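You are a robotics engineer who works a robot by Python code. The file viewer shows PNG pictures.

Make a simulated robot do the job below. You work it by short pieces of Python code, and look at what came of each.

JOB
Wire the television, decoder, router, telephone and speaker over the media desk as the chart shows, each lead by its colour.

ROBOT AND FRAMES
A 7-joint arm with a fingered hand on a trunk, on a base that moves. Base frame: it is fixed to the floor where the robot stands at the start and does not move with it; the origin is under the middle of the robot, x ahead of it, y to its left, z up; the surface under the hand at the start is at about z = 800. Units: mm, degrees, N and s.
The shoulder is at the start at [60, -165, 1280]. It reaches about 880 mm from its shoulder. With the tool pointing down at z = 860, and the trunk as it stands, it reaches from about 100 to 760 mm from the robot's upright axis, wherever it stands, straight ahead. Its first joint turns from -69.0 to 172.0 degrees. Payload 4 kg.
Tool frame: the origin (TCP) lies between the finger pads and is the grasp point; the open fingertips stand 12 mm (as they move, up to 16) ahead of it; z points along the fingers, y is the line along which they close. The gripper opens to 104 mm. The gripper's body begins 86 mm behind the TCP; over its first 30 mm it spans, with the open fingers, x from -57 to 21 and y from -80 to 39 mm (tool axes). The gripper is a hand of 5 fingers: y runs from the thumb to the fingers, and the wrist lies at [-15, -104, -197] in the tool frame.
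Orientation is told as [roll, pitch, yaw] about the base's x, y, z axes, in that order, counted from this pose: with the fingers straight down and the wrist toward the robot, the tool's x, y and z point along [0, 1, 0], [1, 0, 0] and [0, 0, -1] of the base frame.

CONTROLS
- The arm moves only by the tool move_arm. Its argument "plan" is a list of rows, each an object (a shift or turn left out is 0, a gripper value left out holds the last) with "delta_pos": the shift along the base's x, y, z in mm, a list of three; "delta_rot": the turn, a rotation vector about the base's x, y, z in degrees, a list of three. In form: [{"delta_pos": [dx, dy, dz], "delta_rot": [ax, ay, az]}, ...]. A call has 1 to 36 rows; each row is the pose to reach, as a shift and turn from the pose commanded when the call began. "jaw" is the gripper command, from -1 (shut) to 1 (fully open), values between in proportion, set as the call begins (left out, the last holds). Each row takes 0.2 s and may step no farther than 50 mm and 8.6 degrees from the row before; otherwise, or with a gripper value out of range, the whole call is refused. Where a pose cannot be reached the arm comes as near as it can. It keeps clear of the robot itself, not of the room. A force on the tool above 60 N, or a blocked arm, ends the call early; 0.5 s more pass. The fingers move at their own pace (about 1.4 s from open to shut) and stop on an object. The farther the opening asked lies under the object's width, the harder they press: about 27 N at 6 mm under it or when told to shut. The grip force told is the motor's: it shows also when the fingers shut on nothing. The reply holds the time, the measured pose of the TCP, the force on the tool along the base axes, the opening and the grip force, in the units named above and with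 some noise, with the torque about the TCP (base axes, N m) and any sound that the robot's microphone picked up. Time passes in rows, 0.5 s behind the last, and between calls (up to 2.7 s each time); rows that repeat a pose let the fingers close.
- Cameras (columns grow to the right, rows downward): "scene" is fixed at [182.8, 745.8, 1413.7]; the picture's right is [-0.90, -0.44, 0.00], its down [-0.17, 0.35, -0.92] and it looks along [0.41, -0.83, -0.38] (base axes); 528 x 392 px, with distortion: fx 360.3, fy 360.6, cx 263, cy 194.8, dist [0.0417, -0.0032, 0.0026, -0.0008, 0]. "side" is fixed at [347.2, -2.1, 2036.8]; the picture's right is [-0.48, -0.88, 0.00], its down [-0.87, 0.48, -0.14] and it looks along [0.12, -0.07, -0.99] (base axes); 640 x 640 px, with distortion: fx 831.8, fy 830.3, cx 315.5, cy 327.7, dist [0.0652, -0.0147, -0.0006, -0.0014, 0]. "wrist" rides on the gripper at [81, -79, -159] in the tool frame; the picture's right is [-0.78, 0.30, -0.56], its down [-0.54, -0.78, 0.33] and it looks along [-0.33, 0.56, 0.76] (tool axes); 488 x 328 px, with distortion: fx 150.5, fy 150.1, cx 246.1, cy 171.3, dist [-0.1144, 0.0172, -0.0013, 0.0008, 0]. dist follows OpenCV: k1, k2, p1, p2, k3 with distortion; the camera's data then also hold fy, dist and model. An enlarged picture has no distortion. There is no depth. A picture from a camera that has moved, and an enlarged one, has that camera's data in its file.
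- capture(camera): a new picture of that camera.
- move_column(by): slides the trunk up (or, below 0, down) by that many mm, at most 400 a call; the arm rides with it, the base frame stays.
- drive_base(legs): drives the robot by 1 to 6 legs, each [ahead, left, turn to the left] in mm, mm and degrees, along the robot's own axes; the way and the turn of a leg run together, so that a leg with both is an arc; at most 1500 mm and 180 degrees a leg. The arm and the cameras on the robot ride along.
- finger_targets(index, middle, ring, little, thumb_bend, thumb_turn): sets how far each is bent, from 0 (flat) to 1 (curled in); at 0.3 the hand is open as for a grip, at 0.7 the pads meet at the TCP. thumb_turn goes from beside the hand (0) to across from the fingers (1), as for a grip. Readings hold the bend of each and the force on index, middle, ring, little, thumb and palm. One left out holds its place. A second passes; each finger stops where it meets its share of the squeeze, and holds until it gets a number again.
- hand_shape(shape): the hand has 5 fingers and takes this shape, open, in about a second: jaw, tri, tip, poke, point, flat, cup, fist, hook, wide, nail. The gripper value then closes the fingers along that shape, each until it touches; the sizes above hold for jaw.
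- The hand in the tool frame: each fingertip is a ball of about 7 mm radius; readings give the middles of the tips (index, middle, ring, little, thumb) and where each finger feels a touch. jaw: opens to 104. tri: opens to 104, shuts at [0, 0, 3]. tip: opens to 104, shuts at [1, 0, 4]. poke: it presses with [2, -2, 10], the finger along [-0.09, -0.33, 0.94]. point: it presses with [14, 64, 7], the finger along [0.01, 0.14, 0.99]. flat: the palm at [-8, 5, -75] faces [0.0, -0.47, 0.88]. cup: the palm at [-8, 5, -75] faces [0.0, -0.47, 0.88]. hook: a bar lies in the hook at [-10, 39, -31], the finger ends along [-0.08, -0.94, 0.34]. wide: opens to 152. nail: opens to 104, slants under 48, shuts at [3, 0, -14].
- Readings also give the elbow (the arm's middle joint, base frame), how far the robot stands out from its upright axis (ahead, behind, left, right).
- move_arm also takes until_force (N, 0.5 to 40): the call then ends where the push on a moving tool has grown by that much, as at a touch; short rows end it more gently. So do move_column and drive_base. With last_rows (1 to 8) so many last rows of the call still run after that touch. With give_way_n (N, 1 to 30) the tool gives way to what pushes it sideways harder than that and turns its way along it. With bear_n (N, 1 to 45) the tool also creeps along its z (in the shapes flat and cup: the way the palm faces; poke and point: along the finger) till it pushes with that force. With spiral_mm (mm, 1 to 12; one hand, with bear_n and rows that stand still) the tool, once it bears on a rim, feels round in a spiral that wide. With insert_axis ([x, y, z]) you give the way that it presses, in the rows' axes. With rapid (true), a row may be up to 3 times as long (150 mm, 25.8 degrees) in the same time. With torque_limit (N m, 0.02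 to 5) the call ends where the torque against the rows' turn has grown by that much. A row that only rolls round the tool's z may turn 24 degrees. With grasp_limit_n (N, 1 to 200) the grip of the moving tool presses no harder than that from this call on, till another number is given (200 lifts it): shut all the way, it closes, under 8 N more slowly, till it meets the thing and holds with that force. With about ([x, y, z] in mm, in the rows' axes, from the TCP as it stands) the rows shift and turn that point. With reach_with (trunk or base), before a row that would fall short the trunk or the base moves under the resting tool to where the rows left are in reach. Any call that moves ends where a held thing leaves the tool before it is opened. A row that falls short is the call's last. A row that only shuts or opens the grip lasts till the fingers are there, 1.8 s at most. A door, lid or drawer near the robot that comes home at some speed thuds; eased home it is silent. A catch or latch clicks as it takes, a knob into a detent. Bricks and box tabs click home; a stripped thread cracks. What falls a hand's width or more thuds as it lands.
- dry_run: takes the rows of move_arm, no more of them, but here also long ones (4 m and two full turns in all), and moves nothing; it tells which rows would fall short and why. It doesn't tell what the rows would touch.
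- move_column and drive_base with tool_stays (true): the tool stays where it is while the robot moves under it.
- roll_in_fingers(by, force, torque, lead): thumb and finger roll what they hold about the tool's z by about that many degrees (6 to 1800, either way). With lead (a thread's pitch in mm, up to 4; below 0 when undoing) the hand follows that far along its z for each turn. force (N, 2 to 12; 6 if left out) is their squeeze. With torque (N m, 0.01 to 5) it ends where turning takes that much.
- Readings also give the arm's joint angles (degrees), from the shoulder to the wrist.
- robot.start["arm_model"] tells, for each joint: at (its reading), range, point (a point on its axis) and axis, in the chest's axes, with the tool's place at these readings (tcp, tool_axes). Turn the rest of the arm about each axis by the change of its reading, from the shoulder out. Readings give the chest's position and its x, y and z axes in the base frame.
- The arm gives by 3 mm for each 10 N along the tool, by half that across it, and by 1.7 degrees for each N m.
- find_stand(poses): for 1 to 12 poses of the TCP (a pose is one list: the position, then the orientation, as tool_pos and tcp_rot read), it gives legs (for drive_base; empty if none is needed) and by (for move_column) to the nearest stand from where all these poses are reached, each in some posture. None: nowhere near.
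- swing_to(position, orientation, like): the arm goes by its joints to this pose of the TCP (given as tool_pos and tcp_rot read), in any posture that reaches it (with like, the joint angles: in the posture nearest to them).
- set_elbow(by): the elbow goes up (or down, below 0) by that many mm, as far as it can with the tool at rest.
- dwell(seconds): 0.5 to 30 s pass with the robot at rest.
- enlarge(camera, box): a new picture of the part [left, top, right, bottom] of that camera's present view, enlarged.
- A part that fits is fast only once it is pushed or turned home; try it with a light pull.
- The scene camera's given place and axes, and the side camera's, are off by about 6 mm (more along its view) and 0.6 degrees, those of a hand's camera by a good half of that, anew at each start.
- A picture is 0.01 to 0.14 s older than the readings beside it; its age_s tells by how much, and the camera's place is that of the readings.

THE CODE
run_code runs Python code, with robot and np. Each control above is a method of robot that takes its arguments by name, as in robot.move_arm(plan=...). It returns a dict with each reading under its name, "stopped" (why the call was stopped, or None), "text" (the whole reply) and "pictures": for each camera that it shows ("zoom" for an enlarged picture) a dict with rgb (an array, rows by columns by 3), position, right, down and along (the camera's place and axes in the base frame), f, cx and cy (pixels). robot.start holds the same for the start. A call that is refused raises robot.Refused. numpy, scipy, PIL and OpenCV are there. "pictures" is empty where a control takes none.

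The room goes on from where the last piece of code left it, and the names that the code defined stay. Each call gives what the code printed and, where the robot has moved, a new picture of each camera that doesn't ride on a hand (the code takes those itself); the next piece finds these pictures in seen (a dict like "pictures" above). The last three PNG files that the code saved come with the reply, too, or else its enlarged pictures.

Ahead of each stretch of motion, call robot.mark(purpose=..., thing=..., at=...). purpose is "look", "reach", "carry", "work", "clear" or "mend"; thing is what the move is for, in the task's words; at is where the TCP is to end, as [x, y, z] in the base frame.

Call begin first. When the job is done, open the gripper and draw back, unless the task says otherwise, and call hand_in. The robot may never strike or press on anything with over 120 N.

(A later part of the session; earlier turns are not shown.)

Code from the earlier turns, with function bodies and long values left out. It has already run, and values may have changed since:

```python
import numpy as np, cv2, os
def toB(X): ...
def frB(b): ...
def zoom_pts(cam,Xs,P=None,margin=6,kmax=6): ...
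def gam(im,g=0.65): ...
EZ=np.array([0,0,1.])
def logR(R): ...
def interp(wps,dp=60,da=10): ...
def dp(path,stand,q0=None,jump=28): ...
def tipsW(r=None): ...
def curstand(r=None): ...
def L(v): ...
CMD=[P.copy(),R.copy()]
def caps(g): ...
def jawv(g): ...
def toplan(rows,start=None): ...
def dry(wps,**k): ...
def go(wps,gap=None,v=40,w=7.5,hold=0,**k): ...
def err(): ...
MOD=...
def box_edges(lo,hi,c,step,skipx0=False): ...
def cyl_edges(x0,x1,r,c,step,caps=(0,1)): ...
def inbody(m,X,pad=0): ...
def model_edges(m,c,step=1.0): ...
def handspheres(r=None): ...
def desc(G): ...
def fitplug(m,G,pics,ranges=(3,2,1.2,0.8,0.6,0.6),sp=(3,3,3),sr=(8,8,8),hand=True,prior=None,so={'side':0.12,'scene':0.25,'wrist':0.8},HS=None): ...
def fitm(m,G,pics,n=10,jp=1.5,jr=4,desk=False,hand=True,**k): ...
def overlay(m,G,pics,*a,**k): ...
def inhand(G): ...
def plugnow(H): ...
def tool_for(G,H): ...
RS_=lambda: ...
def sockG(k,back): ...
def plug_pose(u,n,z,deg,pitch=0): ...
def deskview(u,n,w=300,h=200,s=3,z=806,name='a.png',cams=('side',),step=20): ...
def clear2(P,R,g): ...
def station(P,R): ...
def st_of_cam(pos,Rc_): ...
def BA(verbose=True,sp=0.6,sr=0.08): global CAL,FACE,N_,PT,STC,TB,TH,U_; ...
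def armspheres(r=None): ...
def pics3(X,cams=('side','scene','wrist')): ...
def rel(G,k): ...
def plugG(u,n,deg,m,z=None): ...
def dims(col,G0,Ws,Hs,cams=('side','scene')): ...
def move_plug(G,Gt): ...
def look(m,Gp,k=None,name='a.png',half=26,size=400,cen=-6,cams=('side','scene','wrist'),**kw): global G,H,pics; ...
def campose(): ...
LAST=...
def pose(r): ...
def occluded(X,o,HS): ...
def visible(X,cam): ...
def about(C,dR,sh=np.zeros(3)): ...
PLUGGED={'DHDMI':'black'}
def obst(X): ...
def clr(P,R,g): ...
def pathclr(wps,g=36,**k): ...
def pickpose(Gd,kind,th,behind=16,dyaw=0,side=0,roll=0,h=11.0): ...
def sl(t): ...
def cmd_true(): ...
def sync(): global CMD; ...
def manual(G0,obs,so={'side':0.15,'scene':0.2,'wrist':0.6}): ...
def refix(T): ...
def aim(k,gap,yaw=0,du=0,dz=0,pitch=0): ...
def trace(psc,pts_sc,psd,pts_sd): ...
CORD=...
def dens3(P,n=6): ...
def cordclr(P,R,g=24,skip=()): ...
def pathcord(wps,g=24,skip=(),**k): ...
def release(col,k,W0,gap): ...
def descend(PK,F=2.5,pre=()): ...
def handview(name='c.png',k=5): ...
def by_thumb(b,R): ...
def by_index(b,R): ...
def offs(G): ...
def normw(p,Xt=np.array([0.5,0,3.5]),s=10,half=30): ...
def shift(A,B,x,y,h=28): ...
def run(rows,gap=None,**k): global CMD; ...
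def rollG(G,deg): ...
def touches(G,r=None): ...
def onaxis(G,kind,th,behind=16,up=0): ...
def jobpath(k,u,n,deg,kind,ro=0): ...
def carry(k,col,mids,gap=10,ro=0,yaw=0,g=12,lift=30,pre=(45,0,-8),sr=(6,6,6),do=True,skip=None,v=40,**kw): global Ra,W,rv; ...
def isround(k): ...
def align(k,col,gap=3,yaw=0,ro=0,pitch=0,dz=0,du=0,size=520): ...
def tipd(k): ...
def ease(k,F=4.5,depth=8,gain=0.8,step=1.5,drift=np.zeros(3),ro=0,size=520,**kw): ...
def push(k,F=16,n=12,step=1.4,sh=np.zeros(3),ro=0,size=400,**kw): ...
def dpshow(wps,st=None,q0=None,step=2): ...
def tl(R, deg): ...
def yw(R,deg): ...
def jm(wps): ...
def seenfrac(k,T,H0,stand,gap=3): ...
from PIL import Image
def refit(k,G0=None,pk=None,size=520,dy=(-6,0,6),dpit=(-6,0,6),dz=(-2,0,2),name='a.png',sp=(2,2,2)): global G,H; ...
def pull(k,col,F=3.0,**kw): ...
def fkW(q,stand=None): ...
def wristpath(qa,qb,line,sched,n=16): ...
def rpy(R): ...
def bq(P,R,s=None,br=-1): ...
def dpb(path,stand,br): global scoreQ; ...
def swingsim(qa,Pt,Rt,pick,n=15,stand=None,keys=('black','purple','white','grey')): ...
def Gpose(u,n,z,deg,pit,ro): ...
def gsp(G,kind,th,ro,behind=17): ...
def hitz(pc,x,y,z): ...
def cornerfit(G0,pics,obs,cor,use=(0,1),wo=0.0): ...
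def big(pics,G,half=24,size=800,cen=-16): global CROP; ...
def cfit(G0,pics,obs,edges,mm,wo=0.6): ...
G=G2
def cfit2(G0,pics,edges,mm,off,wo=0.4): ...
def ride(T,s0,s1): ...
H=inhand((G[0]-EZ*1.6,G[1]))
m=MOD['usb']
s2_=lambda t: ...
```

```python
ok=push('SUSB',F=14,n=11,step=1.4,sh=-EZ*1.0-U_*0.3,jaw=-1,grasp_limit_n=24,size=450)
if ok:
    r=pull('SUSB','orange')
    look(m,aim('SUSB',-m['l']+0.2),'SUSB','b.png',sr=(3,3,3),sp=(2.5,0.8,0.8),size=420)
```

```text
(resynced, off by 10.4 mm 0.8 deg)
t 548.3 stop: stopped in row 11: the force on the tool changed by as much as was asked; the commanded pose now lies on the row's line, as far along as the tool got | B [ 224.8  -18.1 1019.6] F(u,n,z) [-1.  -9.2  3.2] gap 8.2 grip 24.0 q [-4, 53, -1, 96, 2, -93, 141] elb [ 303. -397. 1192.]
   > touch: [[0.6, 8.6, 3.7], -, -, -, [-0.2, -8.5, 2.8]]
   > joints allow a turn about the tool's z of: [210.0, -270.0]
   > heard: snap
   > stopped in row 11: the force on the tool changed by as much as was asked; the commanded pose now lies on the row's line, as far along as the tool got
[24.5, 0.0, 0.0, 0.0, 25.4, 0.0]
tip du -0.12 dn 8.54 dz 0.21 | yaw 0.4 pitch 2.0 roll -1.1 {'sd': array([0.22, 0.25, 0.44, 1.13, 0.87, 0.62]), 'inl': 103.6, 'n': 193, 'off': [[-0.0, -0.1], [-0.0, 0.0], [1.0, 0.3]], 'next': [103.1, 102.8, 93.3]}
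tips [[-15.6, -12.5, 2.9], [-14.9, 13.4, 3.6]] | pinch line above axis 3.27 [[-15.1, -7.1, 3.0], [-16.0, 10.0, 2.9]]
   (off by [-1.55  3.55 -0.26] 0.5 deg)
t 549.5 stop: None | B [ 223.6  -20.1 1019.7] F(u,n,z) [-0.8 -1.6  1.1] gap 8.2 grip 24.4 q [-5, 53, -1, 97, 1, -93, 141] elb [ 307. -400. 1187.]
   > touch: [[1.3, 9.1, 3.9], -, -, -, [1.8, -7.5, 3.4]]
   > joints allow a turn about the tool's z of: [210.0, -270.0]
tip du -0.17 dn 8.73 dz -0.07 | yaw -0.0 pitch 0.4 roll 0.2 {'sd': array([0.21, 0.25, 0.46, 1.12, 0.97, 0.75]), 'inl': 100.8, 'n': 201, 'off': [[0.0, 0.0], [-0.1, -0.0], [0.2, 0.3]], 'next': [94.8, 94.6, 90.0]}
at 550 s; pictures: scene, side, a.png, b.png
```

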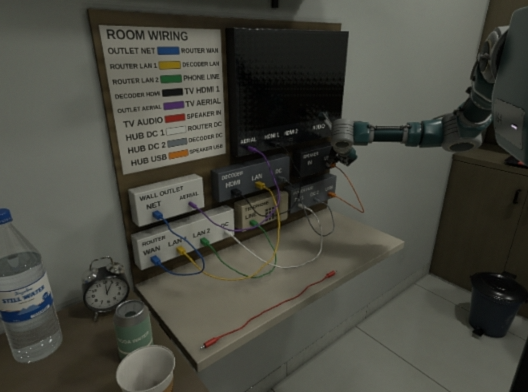

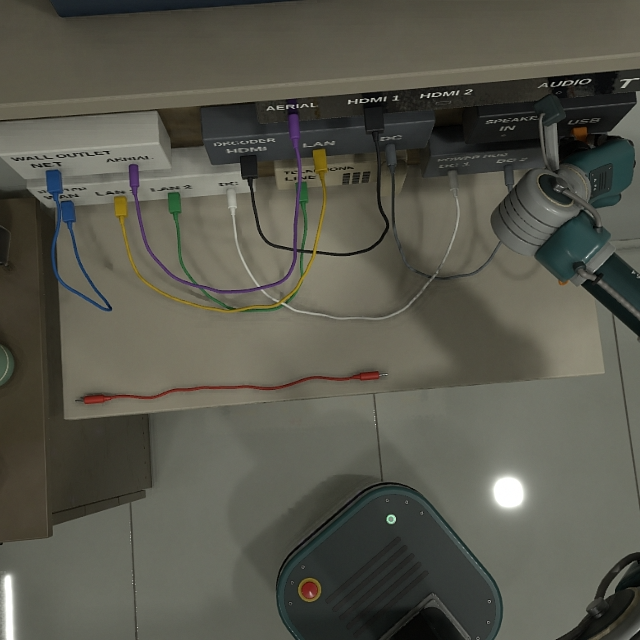

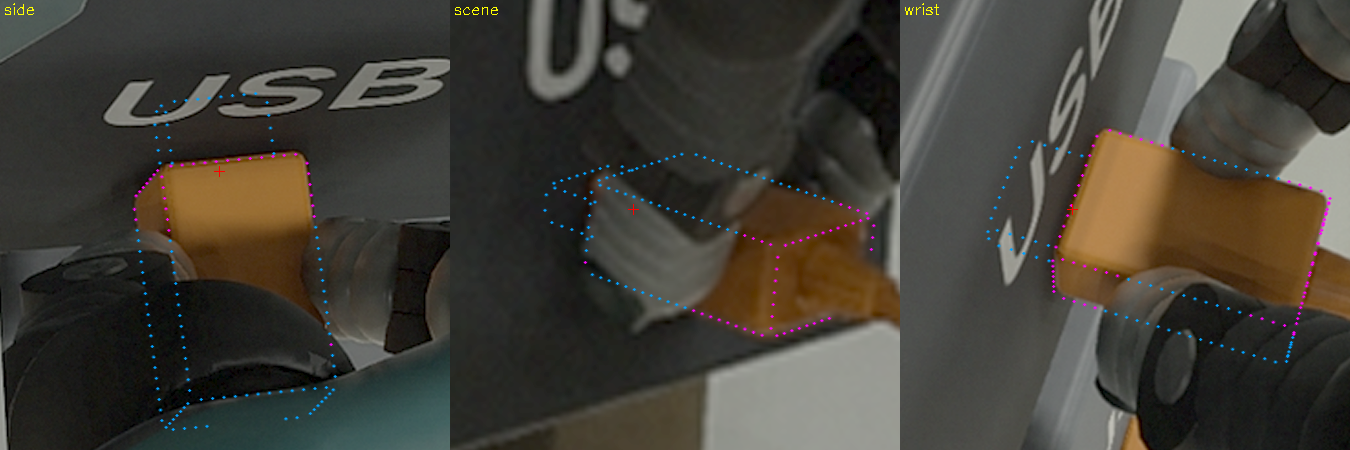

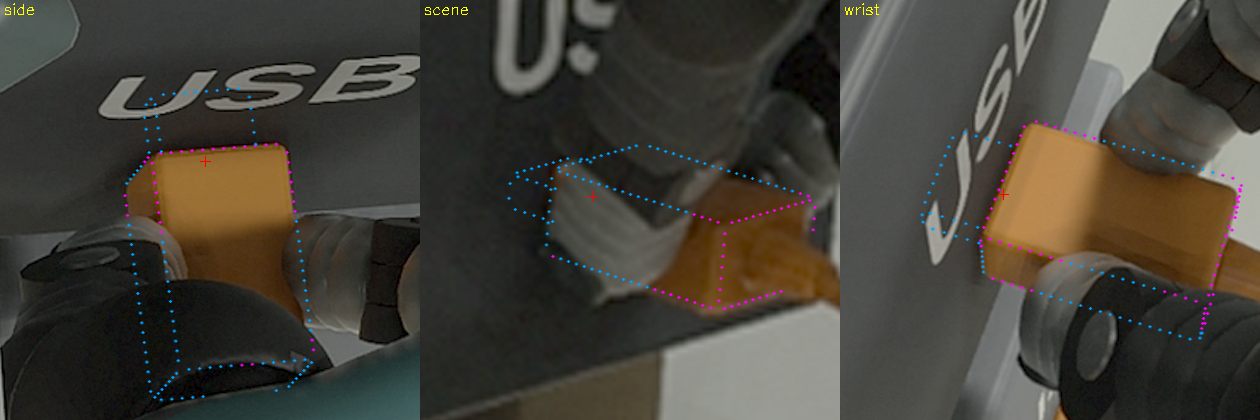

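```python
P,R=CMD
r=run([(P-N_*1.3,R),(P-N_*2.6,R),(P-N_*3.4,R)],until_force=6.5)
look(m,aim('SUSB',-m['l']+0.2),'SUSB','b.png',sr=(3,3,3),sp=(2.5,0.8,0.8),size=420)
Go=G; ma=MOD['aud']
look(ma,plugG(-52,-274,-90,ma),None,'a.png',cams=('side','scene'),desk=True,hand=False,sr=(0.1,2,8),sp=(4,4,0.5),cen=-8); GrR=G
```

```text
(off by [ 0.    5.67 -1.36] 0.5 deg)
t 550.4 stop: None | B [ 225.2  -21.4 1018.6] F(u,n,z) [-0.2  4.3  0. ] gap 8.2 grip 24.1 q [-6, 53, 0, 97, 1, -93, 142] elb [ 305. -404. 1192.]
   > touch: [[1.7, 9.4, 3.7], -, -, -, [3.5, -8.8, 3.4]]
   > joints allow a turn about the tool's z of: [220.0, -270.0]
tip du -0.15 dn 8.59 dz -0.03 | yaw -1.1 pitch 2.0 roll 1.1 {'sd': array([0.21, 0.26, 0.5 , 1.1 , 1.04, 0.66]), 'inl': 97.6, 'n': 194, 'off': [[0.0, -0.0], [0.0, -0.0], [-0.2, 0.9]], 'next': [93.6, 92.3, 92.2]}
centre [ -51.8 -274.3  805.9] front [ -37.9 -273.9  805.5] dir -88.3 pitch -1.7 roll 0.0 {'sd': array([0.18, 0.16, 0.27, 0.1 , 0.5 , 0.32]), 'inl': 176.9, 'n': 250, 'off': [[0.0, -0.0], [-0.0, 0.1]], 'next': [176.8, 176.7, 176.6]}
at 550 s; pictures: scene, side, b.png, a.png
```

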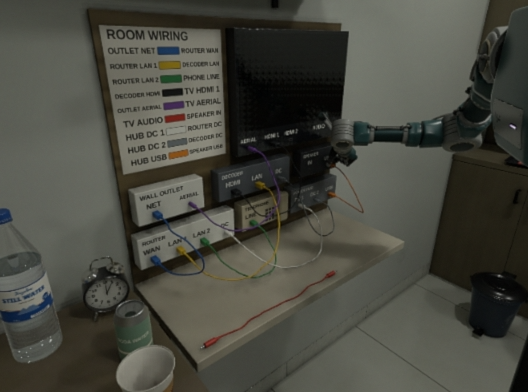

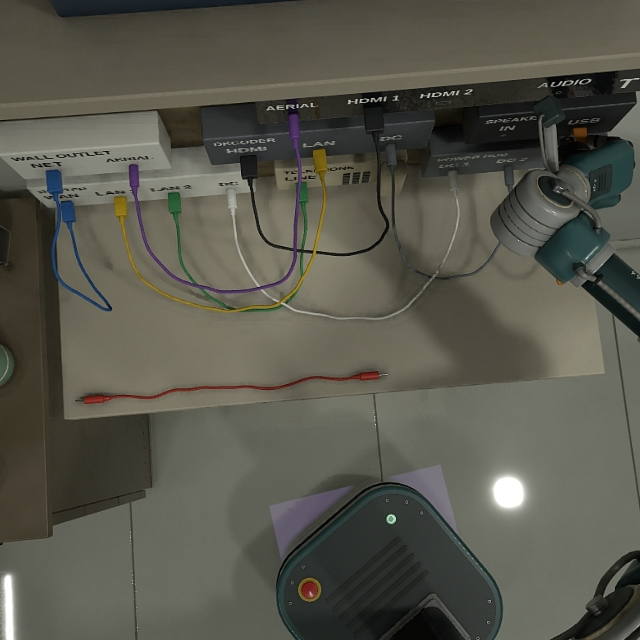

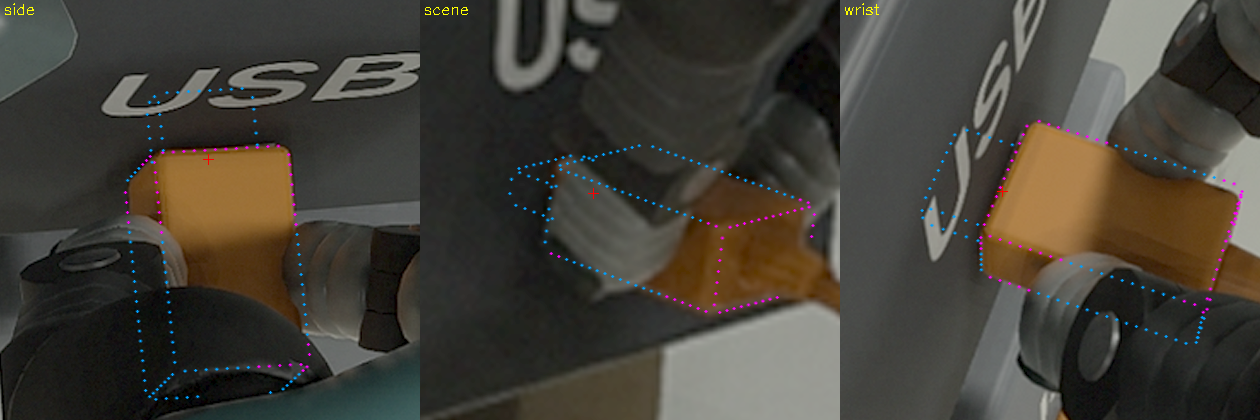

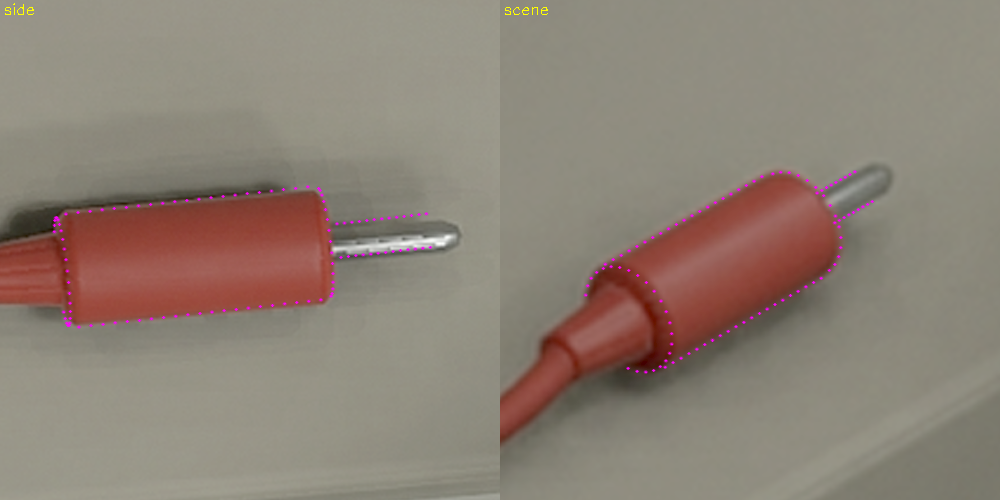

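```python
PLUGGED['SUSB']='orange'; m=MOD['aud']
CORD['orange']=np.array([[226,-40,1015],[225,-90,1000],[220,-150,955],[215,-200,905],[230,-170,875],[245,-95,875],[247,-40,890]])
P,R=CMD
W0=[(P+EZ*12-N_*8,R),(P+EZ*26-N_*45,R),(P+EZ*30-N_*115-U_*15,yw(R,4))]
for dy in (0,8,15):
    PK=pickpose(plugG(-51.8,-274.4,-90,m),'B',38,behind=16,roll=-1,h=7.5,dyaw=dy); print(dy,bq(*PK),clr(*PK,21))
PK=pickpose(plugG(-51.8,-274.4,-90,m),'B',38,behind=16,roll=-1,h=7.5,dyaw=8)
Ra=W0[-1][1]; rv=logR(PK[1]@Ra.T); print(np.degrees(rv),np.degrees(np.linalg.norm(rv)))
for y in (0,15,25):
    Wb=[(frB([150,-225,1020]),yw(sl(0.25),y*0.8)),(frB([30,-262,930]),yw(sl(0.68),y)),(frB([-48,-274,858]),yw(sl(0.97),y*0.15)),(PK[0]+EZ*20,PK[1])]
    pp=interp([tuple(CMD)]+W0+Wb+[PK],60,10); v,Q=dp(pp,curstand(),np.radians(LAST['joint angles'])); print(y,round(v,1),None if Q is None else Q[::4].round().astype(int).tolist())
    print('   ',min(pathclr(Wb,g=22,start=W0[-1])),{k:min(v) for k,v in pathcord(Wb,g=22,start=W0[-1]).items()})
    print('   ',robot.dry_run(plan=toplan(interp([tuple(CMD)]+W0+Wb+[PK],60,10)[1:]))['text'].split('\n')[0])
```

```text
0 (16, [56, 11, -131, 69, 49, -98, 106]) (189.9, 3, 5.4)
8 (15, [55, 13, -132, 73, 42, -99, 105]) (197.0, 3, 5.4)
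15 (16, [8, 16, -52, 77, -38, -98, 55]) (201.1, 3, 5.4)
[-42.06  85.41  71.26] 118.91677907059632
0 9.7 [[0, 26, 22, 97, -23, -87, 114], [-15, 16, 27, 124, -25, -92, 107], [-23, 14, 5, 128, -42, -98, 87], [-15, 14, -15, 114, -51, -102, 68], [0, 15, -36, 93, -46, -105, 53]]
    93.3 {'black': 86, 'purple': 119, 'blue': 194, 'grey': 91, 'white': 56, 'green': 109, 'yellow': 84, 'orange': 56}
    every row is in reach
15 10.1 [[0, 26, 22, 97, -23, -87, 114], [-15, 16, 27, 124, -25, -92, 107], [-31, 14, 13, 134, -33, -85, 87], [-25, 14, -7, 123, -49, -85, 67], [-6, 15, -32, 98, -50, -98, 50]]
    90.8 {'black': 94, 'purple': 130, 'blue': 199, 'grey': 93, 'white': 56, 'green': 109, 'yellow': 84, 'orange': 55}
    every row is in reach
25 8.8 [[0, 26, 22, 97, -23, -87, 114], [-15, 16, 27, 124, -25, -92, 107], [-31, 12, 20, 133, -27, -78, 85], [-32, 12, 2, 128, -44, -73, 66], [-18, 15, -22, 110, -53, -84, 49], [10, 14, -52, 73, -34, -102, 58]]
    89.7 {'black': 99, 'purple': 131, 'blue': 199, 'grey': 94, 'white': 56, 'green': 109, 'yellow': 84, 'orange': 55}
    every row is in reach
at 550 s; pictures: scene, side
```

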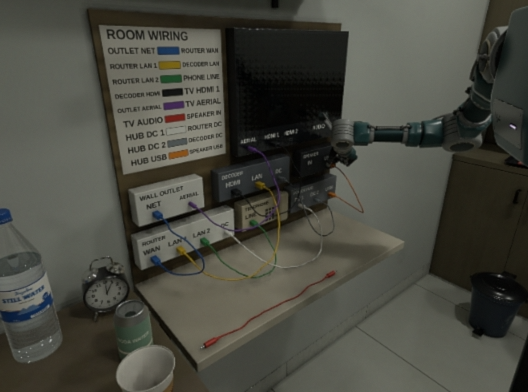

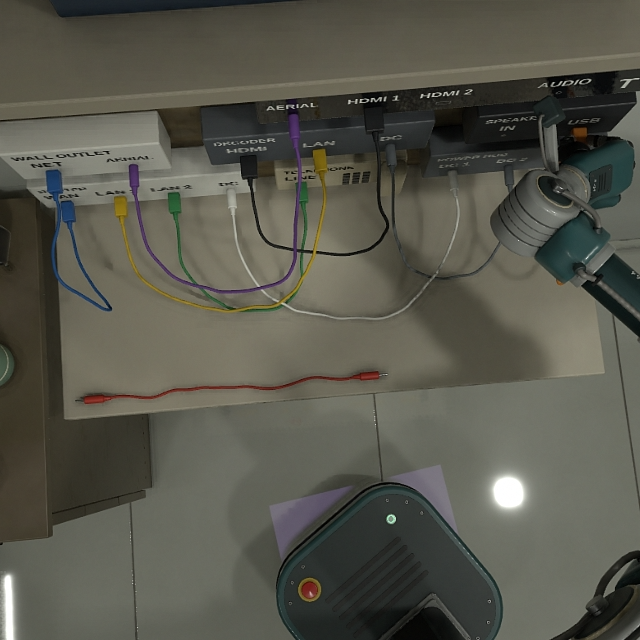

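```python
r=release('orange','SUSB',W0,27)
look(MOD['usb'],aim('SUSB',-8.8),'SUSB','b.png',sr=(3,3,3),sp=(2.5,0.8,0.8),size=360)
Xs=[frB([100,-20,1150]),frB([290,-20,1150]),frB([100,-230,850]),frB([290,-230,850])]
pa=zoom_pts('scene',Xs); Image.fromarray(cv2.resize(gam(pa['rgb'],0.5),None,fx=1.6,fy=1.6,interpolation=cv2.INTER_CUBIC)).save('a.png')
```

```text
(off by [ 0.49  2.9  -2.06] 0.4 deg)
t 555.3 stop: None | B [ 210.7 -139.2 1047.9] F(u,n,z) [-0.3  0.1  0.7] gap 27.1 grip 0.1 q [-30, 52, 12, 124, 0, -102, 146] elb [ 355. -472. 1207.]
   > joints allow a turn about the tool's z of: [40.0, -120.0]
tip du 0.36 dn 8.62 dz 0.39 | yaw -1.8 pitch 3.0 roll -1.1 {'sd': array([0.19, 0.2 , 0.27, 0.48, 0.42, 0.37]), 'inl': 243.9, 'n': 400, 'off': [[-0.1, -0.0], [-0.0, -0.1], [0.8, -0.2]], 'next': [228.4, 226.7, 225.7]}
at 555 s; pictures: scene, side, b.png, a.png
```

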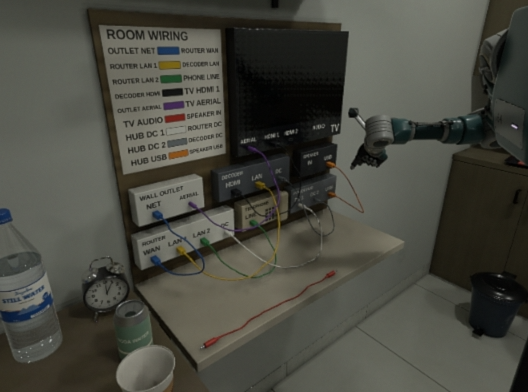

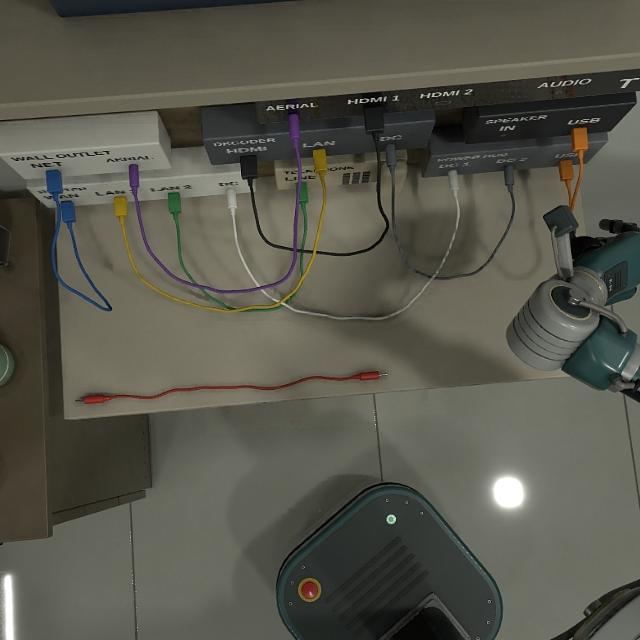

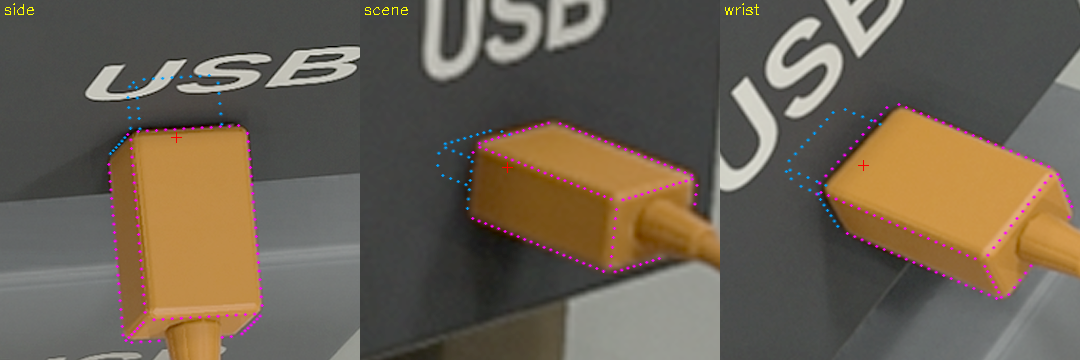

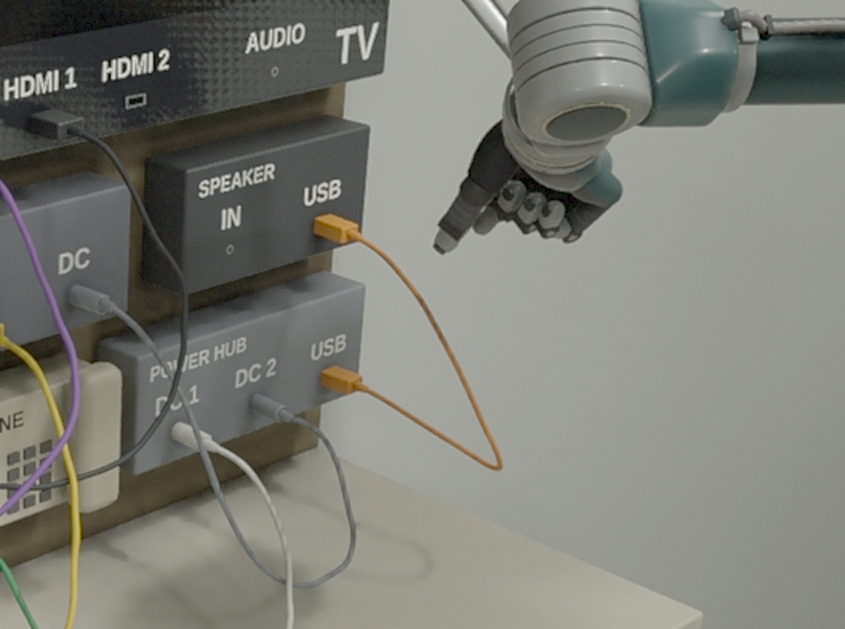

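```python
GrR=plugG(-51.8,-274.4,-90,m)
PK=pickpose(GrR,'B',38,behind=16,roll=-1,h=7.5,dyaw=4)
Ra=CMD[1]; rv=logR(PK[1]@Ra.T); y=14
Wb=[(frB([150,-222,1015]),yw(sl(0.25),y*0.8)),(frB([30,-262,925]),yw(sl(0.68),y)),(frB([-48,-274,856]),yw(sl(0.97),y*0.15)),(PK[0]+EZ*18,PK[1])]
if dry(Wb+[PK]) and dry(Wb):
    robot.mark(purpose='reach',thing='red plug (right end)',at=L(PK[0]))
    r=go(Wb,gap=21)
    look(m,GrR,None,'a.png',desk=True,sr=(0.1,1,3),sp=(2,2,0.5),cen=-10,size=450); print(offs(G)); print(toB(tipsW()[[0,4]]).round(1))
```

```text
19 rows: every row is in reach
18 rows: every row is in reach
   (off by [-1.37  0.39  1.47] 0.3 deg)
t 559.3 stop: None | B [ -57.9 -274.2  829.7] F(u,n,z) [-0.1  0.2 -0.3] gap 21.8 grip 0.1 q [17, 18, -62, 76, -22, -111, 64] elb [  97. -420. 1091.]
   > joints allow a turn about the tool's z of: [60.0, -170.0]
centre [ -51.7 -274.3  805.8] front [ -37.7 -274.   805.7] dir -88.5 pitch -0.5 roll 0.0 {'sd': array([0.2 , 0.17, 0.36, 0.1 , 0.41, 0.35]), 'inl': 150.4, 'n': 206, 'off': [[-0.0, -0.0], [-0.3, 0.2]], 'next': [150.2, 150.2, 150.1]}
tips [[-17.5, 17.7, 21.4], [-17.1, -16.8, 21.7]] | pinch line above axis 21.54
[[ -55.5 -256.7  827.2]
 [ -54.2 -291.2  827.5]]
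at 559 s; pictures: scene, side, a.png
```

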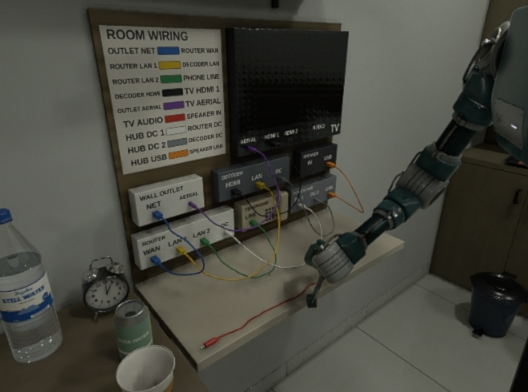

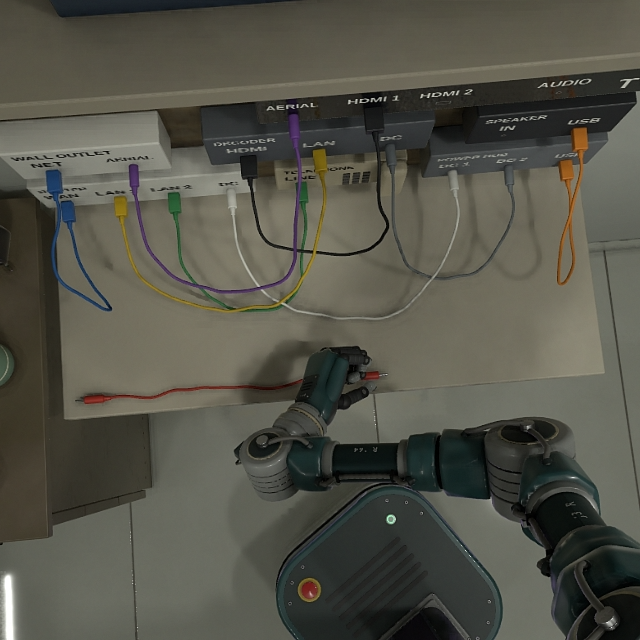

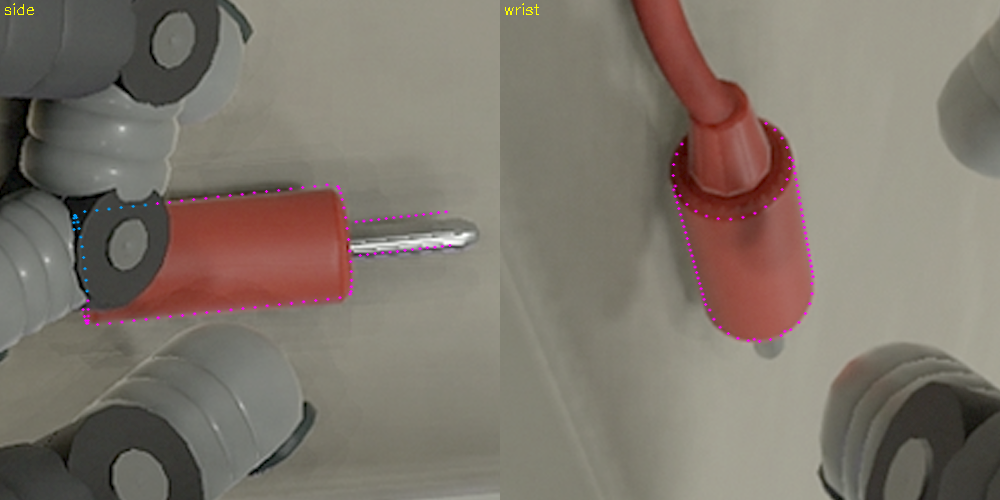

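```python
r=descend(PK,F=3)
if r['stopped'] and toB(tipsW()[[0,4]])[:,2].max()<811:
    P,R=CMD; r=run([(P-EZ*1.5,R)]*4,gap=0,grasp_limit_n=9); print(r['finger forces'])
look(m,GrR,None,'a.png',sr=(0.1,3,4),sp=(2,2,0.6),cen=-10,size=450); print(offs(G),touches(G))
```

```text
(off by [-1.2   0.86  2.47] 0.3 deg)
t 560.0 stop: None | B [ -57.  -274.   816.2] F(u,n,z) [0.6 0.3 0.1] gap 21.8 grip 0.1 q [17, 17, -62, 72, -22, -108, 65] elb [  93. -422. 1088.]
   > joints allow a turn about the tool's z of: [60.0, -160.0]
   (resynced, off by 7.3 mm 0.4 deg)
t 561.9 stop: stopped in row 7: the force on the tool changed by as much as was asked; the commanded pose now lies on the row's line, as far along as the tool got | B [ -57.8 -272.4  810.3] F(u,n,z) [-0.8  1.   1.2] gap 17.6 grip 0.1 q [17, 16, -61, 71, -22, -107, 66] elb [  91. -424. 1086.]
   > touch: [-, -, -, -, [3.7, -21.8, 13.4]]
   > joints allow a turn about the tool's z of: [50.0, -160.0]
   > stopped in row 7: the force on the tool changed by as much as was asked; the commanded pose now lies on the row's line, as far along as the tool got
[0.0, 0.0, 0.1, 0.0, 1.5, 0.1] [[-55.5, -253.8, 807.2], [-54.2, -289.3, 808.0]]
   (off by [-0.57  4.64  2.8 ] 0.4 deg)
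t 563.1 stop: None | B [ -56.4 -270.2  811.6] F(u,n,z) [-0.7  2.2  6.9] gap 2.3 grip 9.1 q [17, 16, -62, 71, -22, -107, 66] elb [  88. -424. 1083.]
   > mean force: [1.38, 0.38, 7.6]
   > touch: [[1.7, 10.0, 9.3], -, -, -, [1.2, -5.2, 4.3]]
   > joints allow a turn about the tool's z of: [50.0, -160.0]
[14.9, 0.0, 0.1, 0.0, 8.1, 0.0]
centre [ -52.3 -270.7  805.6] front [ -38.3 -271.4  805.9] dir -93.1 pitch 0.9 roll 0.0 {'sd': array([0.21, 0.19, 0.43, 0.1 , 0.82, 0.6 ]), 'inl': 62.6, 'n': 131, 'off': [[0.0, 0.0], [0.1, -0.3]], 'next': [61.4, 60.9, 55.2]}
tips [[-16.0, 11.9, 1.5], [-14.3, -9.8, 3.2]] | pinch line above axis 2.43 [[-13.1, 11.1, -0.9], [-14.8, -4.5, 2.2]]
at 563 s; pictures: scene, side, a.png
```

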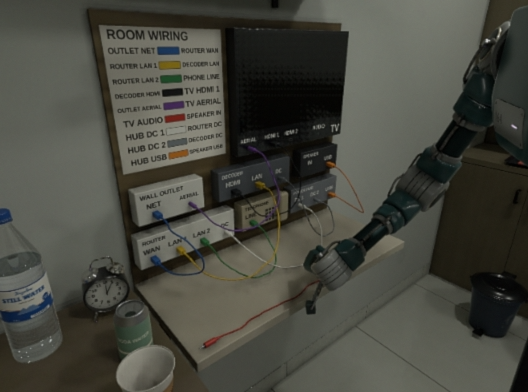

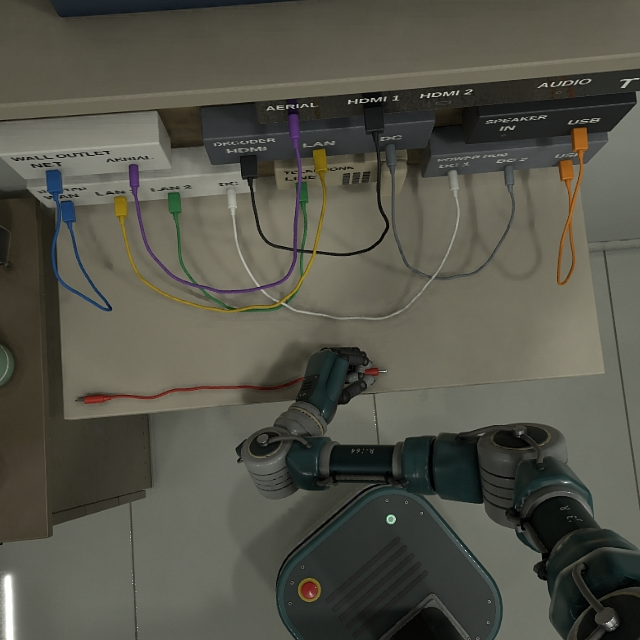

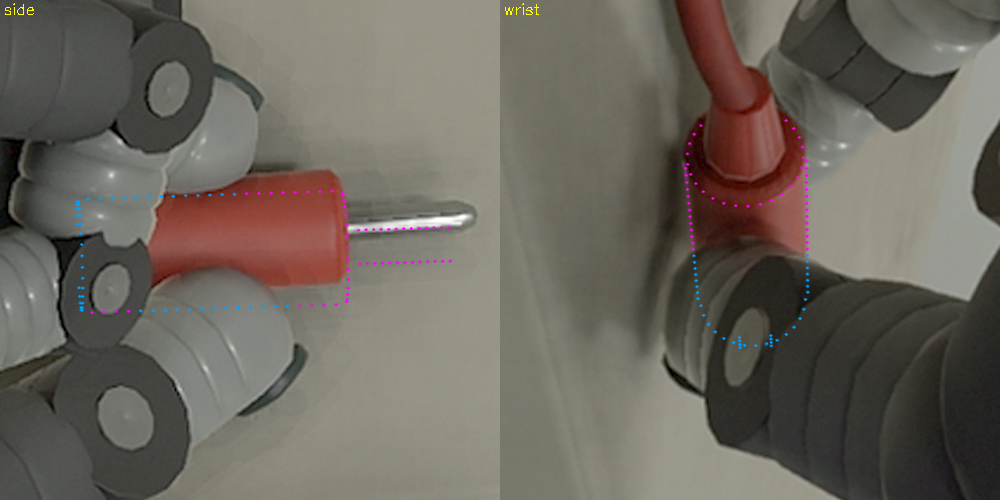

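```python
look(m,plugG(-52.3,-268.4,-90,m),None,'a.png',sr=(0.1,2,2),sp=(1,1,0.5),cen=-10,size=450,jp=0.5,jr=1); print(offs(G),touches(G))
MID=[((70,-280,850),0.05),((195,-283,885),0.3),((160,-215,985),0.75),((134,-135,1010),0.95)]
carry('SIN','red',MID,lift=15,pre=(45,0,-3),gap=11,do=False,v=36)
```

```text
centre [ -52.3 -268.9  805.5] front [ -38.4 -268.5  805.5] dir -88.4 pitch -0.1 roll 0.0 {'sd': array([0.21, 0.18, 0.37, 0.1 , 0.63, 0.65]), 'inl': 86.4, 'n': 137, 'off': [[0.0, 0.0], [-0.4, -0.2]], 'next': [86.4, 86.3, 86.3]}
tips [[-15.0, 10.3, 1.6], [-15.1, -11.5, 3.4]] | pinch line above axis 2.42 [[-12.2, 9.2, -0.8], [-15.2, -6.2, 2.4]]
turn 88 [193.0, 200.2, 209.5, 200.1, 196.8, 199.5, 204.7, 206.8, 204.2, 195.2, 185.8, 178.7, 174.1, 160.3, 134.1, 108.2, 85.3, 62.8, 39.3, 29.1]
{'black': [109, 113, 119, 129, 145, 164, 188, 211, 218, 210, 202, 195, 186, 174, 157, 143, 134, 132, 136, 137], 'purple': [136, 153, 174, 197, 221, 247, 273, 297, 303, 294, 286, 280, 275, 266, 252, 240, 233, 232, 233, 234], 'blue': [189, 216, 246, 277, 314, 361, 410, 455, 476, 475, 474, 476, 478, 479, 475, 472, 474, 481, 488, 491], 'grey': [127, 109, 96, 92, 94, 103, 116, 128, 132, 132, 132, 135, 141, 143, 139, 126, 115, 110, 109, 109], 'white': [55, 60, 68, 79, 94, 114, 135, 155, 165, 165, 164, 166, 166, 161, 149, 139, 130, 122, 121, 121], 'green': [105, 125, 145, 170, 199, 231, 265, 296, 311, 314, 311, 309, 309, 302, 290, 279, 270, 264, 262, 262], 'yellow': [82, 104, 127, 151, 176, 205, 236, 265, 276, 273, 271, 267, 260, 248, 231, 216, 207, 200, 197, 197], 'orange': [274, 241, 208, 176, 145, 117, 91, 71, 58, 51, 52, 58, 64, 66, 65, 67, 63, 59, 57, 56]}
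margin 8.5 [-53. 110. -16.  95. -87. -42. 124.]
20 rows: every row is in reach
at 563 s; pictures: scene, side, a.png
```

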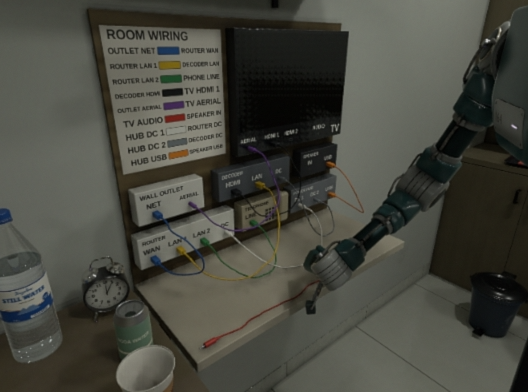

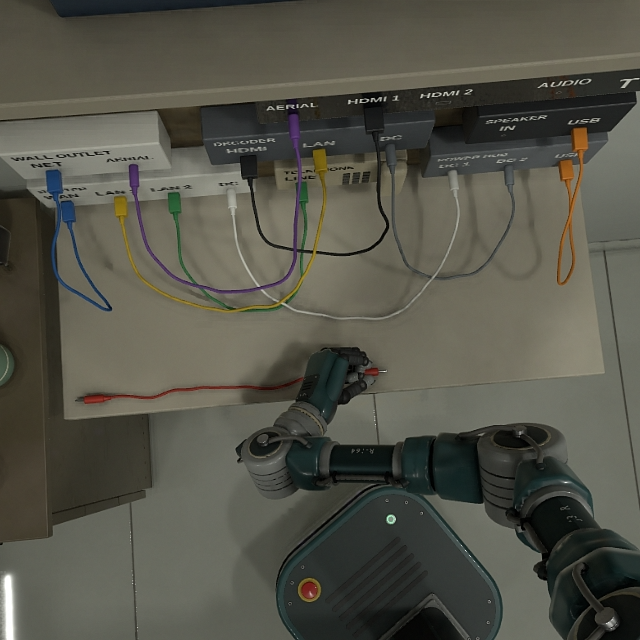

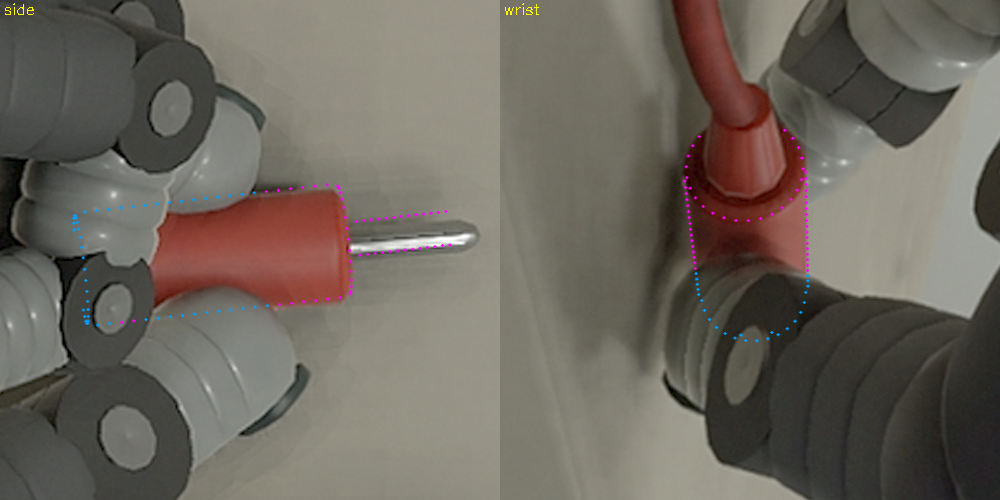

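```python
for ro in (-30,-15,0,15):
    T2=tool_for(rollG(aim('SIN',3),ro),H); T3=tool_for(rollG(aim('SIN',-13),ro),H); T1=tool_for(rollG(aim('SIN',100),ro),H)
    print(ro,bq(*T1),bq(*T2),seenfrac('SIN',T2,H,curstand()),clr(*T3,6),cordclr(*T3,6)['orange'],toB(T2[0]+T2[1]@np.array([-15,-104,-197.])).round())
```

```text
-30 (23, [-42, 114, -23, 121, -27, -36, 48]) (41, [17, 89, -54, 103, 29, -22, -27]) [[16, 9, 3], [0, -3, -4]] (5.7, 2, 99.0) (71, 10) [ 161. -176. 1190.]
-15 (27, [-8, 102, -52, 117, 125, 27, -111]) (45, [2, 92, -46, 99, -47, -7, 59]) [[11, 2, -3], [2, -3, -5]] (5.7, 2, 99.0) (64, 10) [ 206. -176. 1176.]
0 (34, [49, 99, -107, 110, 87, 27, -75]) (51, [21, 91, -69, 93, 66, 21, -47]) [[9, 0, -5], [4, -2, 0]] (5.7, 2, 99.0) (58, 10) [ 245. -176. 1152.]
15 (41, [-22, 97, -49, 103, -99, -53, 125]) (47, [-7, 24, 45, 86, 89, -63, -125]) [[16, 7, -6], [3, -4, 4]] (5.7, 2, 99.0) (50, 13) [ 277. -176. 1118.]
at 563 s; pictures: none, as the robot has not moved
```

```python
carry('SIN','red',MID,lift=15,pre=(45,0,-3),gap=11,v=32,sr=(0.1,10,10))
```

```text
turn 88 [192.7, 198.5, 206.4, 203.7, 197.7, 197.2, 200.2, 205.0, 206.9, 205.1, 197.0, 187.4, 180.0, 174.9, 165.5, 144.4, 120.6, 99.4, 79.9, 58.7, 38.0, 29.1]
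{'black': [108, 112, 117, 124, 135, 150, 168, 189, 210, 218, 211, 203, 196, 188, 178, 163, 149, 138, 133, 133, 136, 137], 'purple': [135, 149, 167, 186, 206, 229, 251, 274, 296, 303, 295, 287, 281, 276, 270, 258, 245, 237, 233, 232, 233, 234], 'blue': [188, 211, 236, 263, 290, 328, 370, 412, 453, 476, 475, 474, 475, 478, 480, 477, 473, 472, 475, 482, 488, 491], 'grey': [129, 112, 100, 93, 92, 96, 105, 117, 128, 132, 132, 132, 134, 139, 144, 141, 132, 121, 114, 110, 109, 109], 'white': [55, 58, 66, 73, 84, 100, 117, 136, 154, 164, 165, 164, 165, 166, 164, 153, 143, 136, 128, 121, 121, 121], 'green': [104, 121, 138, 159, 182, 208, 237, 266, 294, 310, 314, 311, 309, 309, 305, 294, 283, 275, 268, 263, 262, 262], 'yellow': [81, 100, 120, 140, 161, 184, 210, 238, 264, 276, 274, 272, 268, 261, 252, 237, 223, 212, 205, 200, 197, 197], 'orange': [276, 247, 219, 190, 163, 137, 112, 90, 72, 59, 51, 51, 57, 63, 67, 65, 66, 66, 61, 58, 57, 56]}
margin 8.5 [-53. 110. -16.  95. -87. -42. 124.]
22 rows: every row is in reach
   (off by [-1.67 -0.33 -0.14] 0.5 deg)
t 568.8 stop: None | B [ 130.8  -42.4 1020.7] F(u,n,z) [ 0.5  0.  -0.1] gap 2.8 grip 3.8 q [1, 94, -52, 97, -105, -22, 125] elb [ 357. -352. 1403.]
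   > touch: [[0.9, 5.2, 4.6], -, -, -, [1.1, -5.6, 4.9]]
   > joints allow a turn about the tool's z of: [360.0, -10.0]
[5.2, 0.0, 0.0, 0.0, 5.2, 0.0]
tip du 1.45 dn -10.80 dz 1.75 | yaw -0.1 pitch 4.4 roll -0.2 {'sd': array([0.27, 0.18, 0.28, 0.1 , 0.44, 0.58]), 'inl': 99.2, 'n': 161, 'off': [[-0.0, 0.0], [0.0, -0.1], [-0.4, 0.1]], 'next': [74.2, 53.5, 53.0]}
tips [[-15.7, 12.3, 2.9], [-15.7, -10.3, 4.5]] | pinch line above axis 3.78 [[-15.6, 7.3, 3.0], [-15.1, -3.5, 2.3]]
at 569 s; pictures: scene, side, a.png
```

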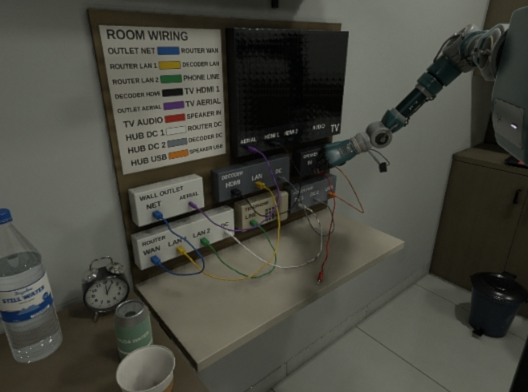

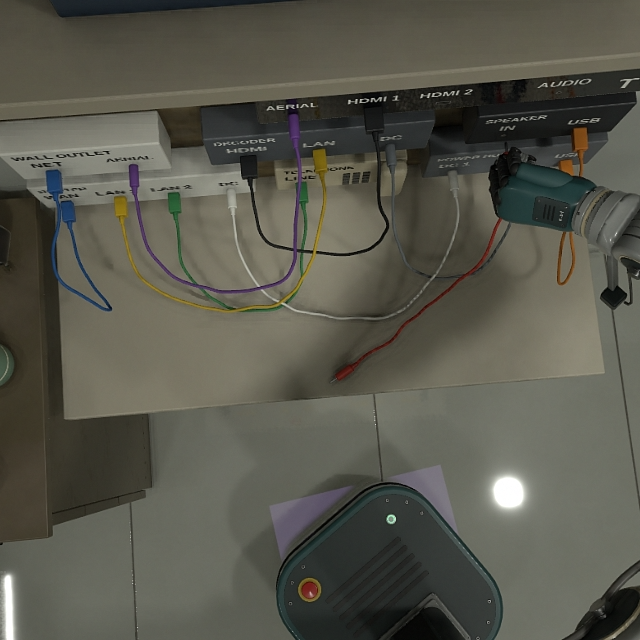

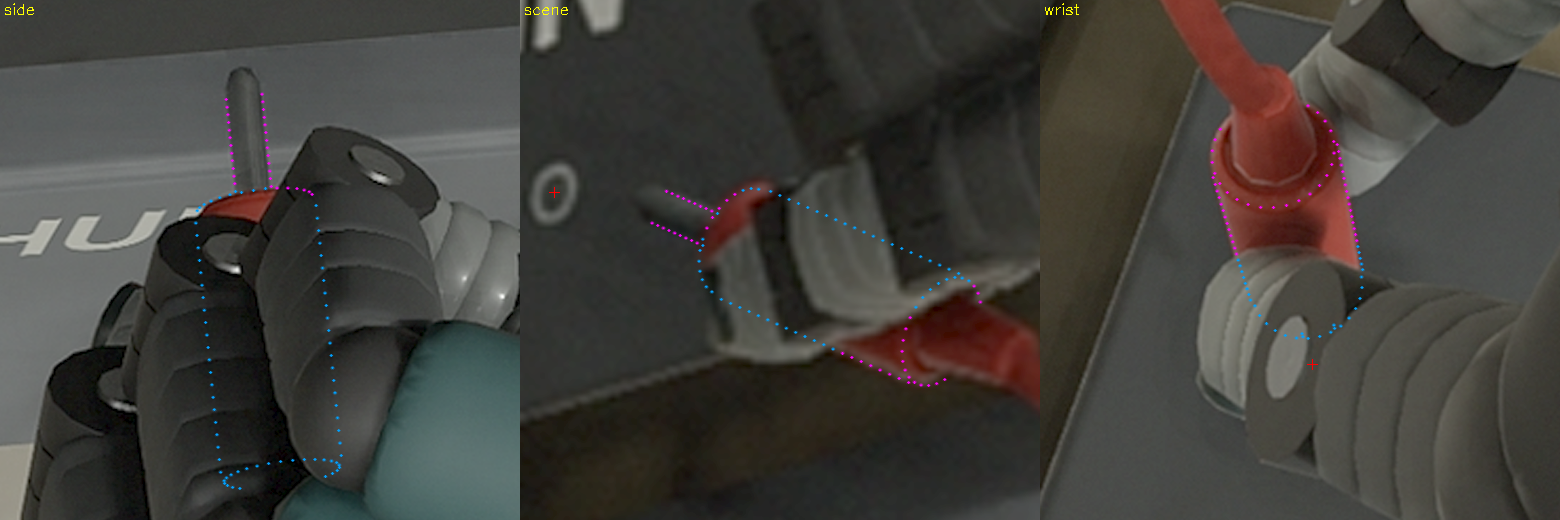

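```python
align('SIN','red',2.6,pitch=0.5,size=560)
```

```text
(off by [-1.3   1.81 -1.14] 0.7 deg)
t 569.8 stop: None | B [ 129.8  -31.7 1020.1] F(u,n,z) [ 0.5  0.3 -0.6] gap 2.8 grip 4.4 q [1, 93, -48, 94, -120, -18, 143] elb [ 357. -350. 1398.]
   > touch: [[1.0, 6.0, 5.0], -, -, -, [1.0, -6.4, 4.6]]
   > joints allow a turn about the tool's z of: [360.0, 0.0]
tip du -0.28 dn -1.24 dz 0.19 | yaw -0.6 pitch 0.6 roll 0.0 {'sd': array([0.41, 0.25, 0.27, 0.1 , 0.39, 0.56]), 'inl': 78.0, 'n': 135, 'off': [[0.0, -0.0], [-0.0, -0.0], [0.1, -0.2]], 'next': [77.3, 77.2, 77.0]}
tips [[-15.1, 11.3, 1.7], [-14.8, -11.2, 3.4]] | pinch line above axis 2.54 [[-14.7, 7.2, 1.5], [-14.5, -5.2, 1.4]]
at 570 s; pictures: scene, side, a.png
```

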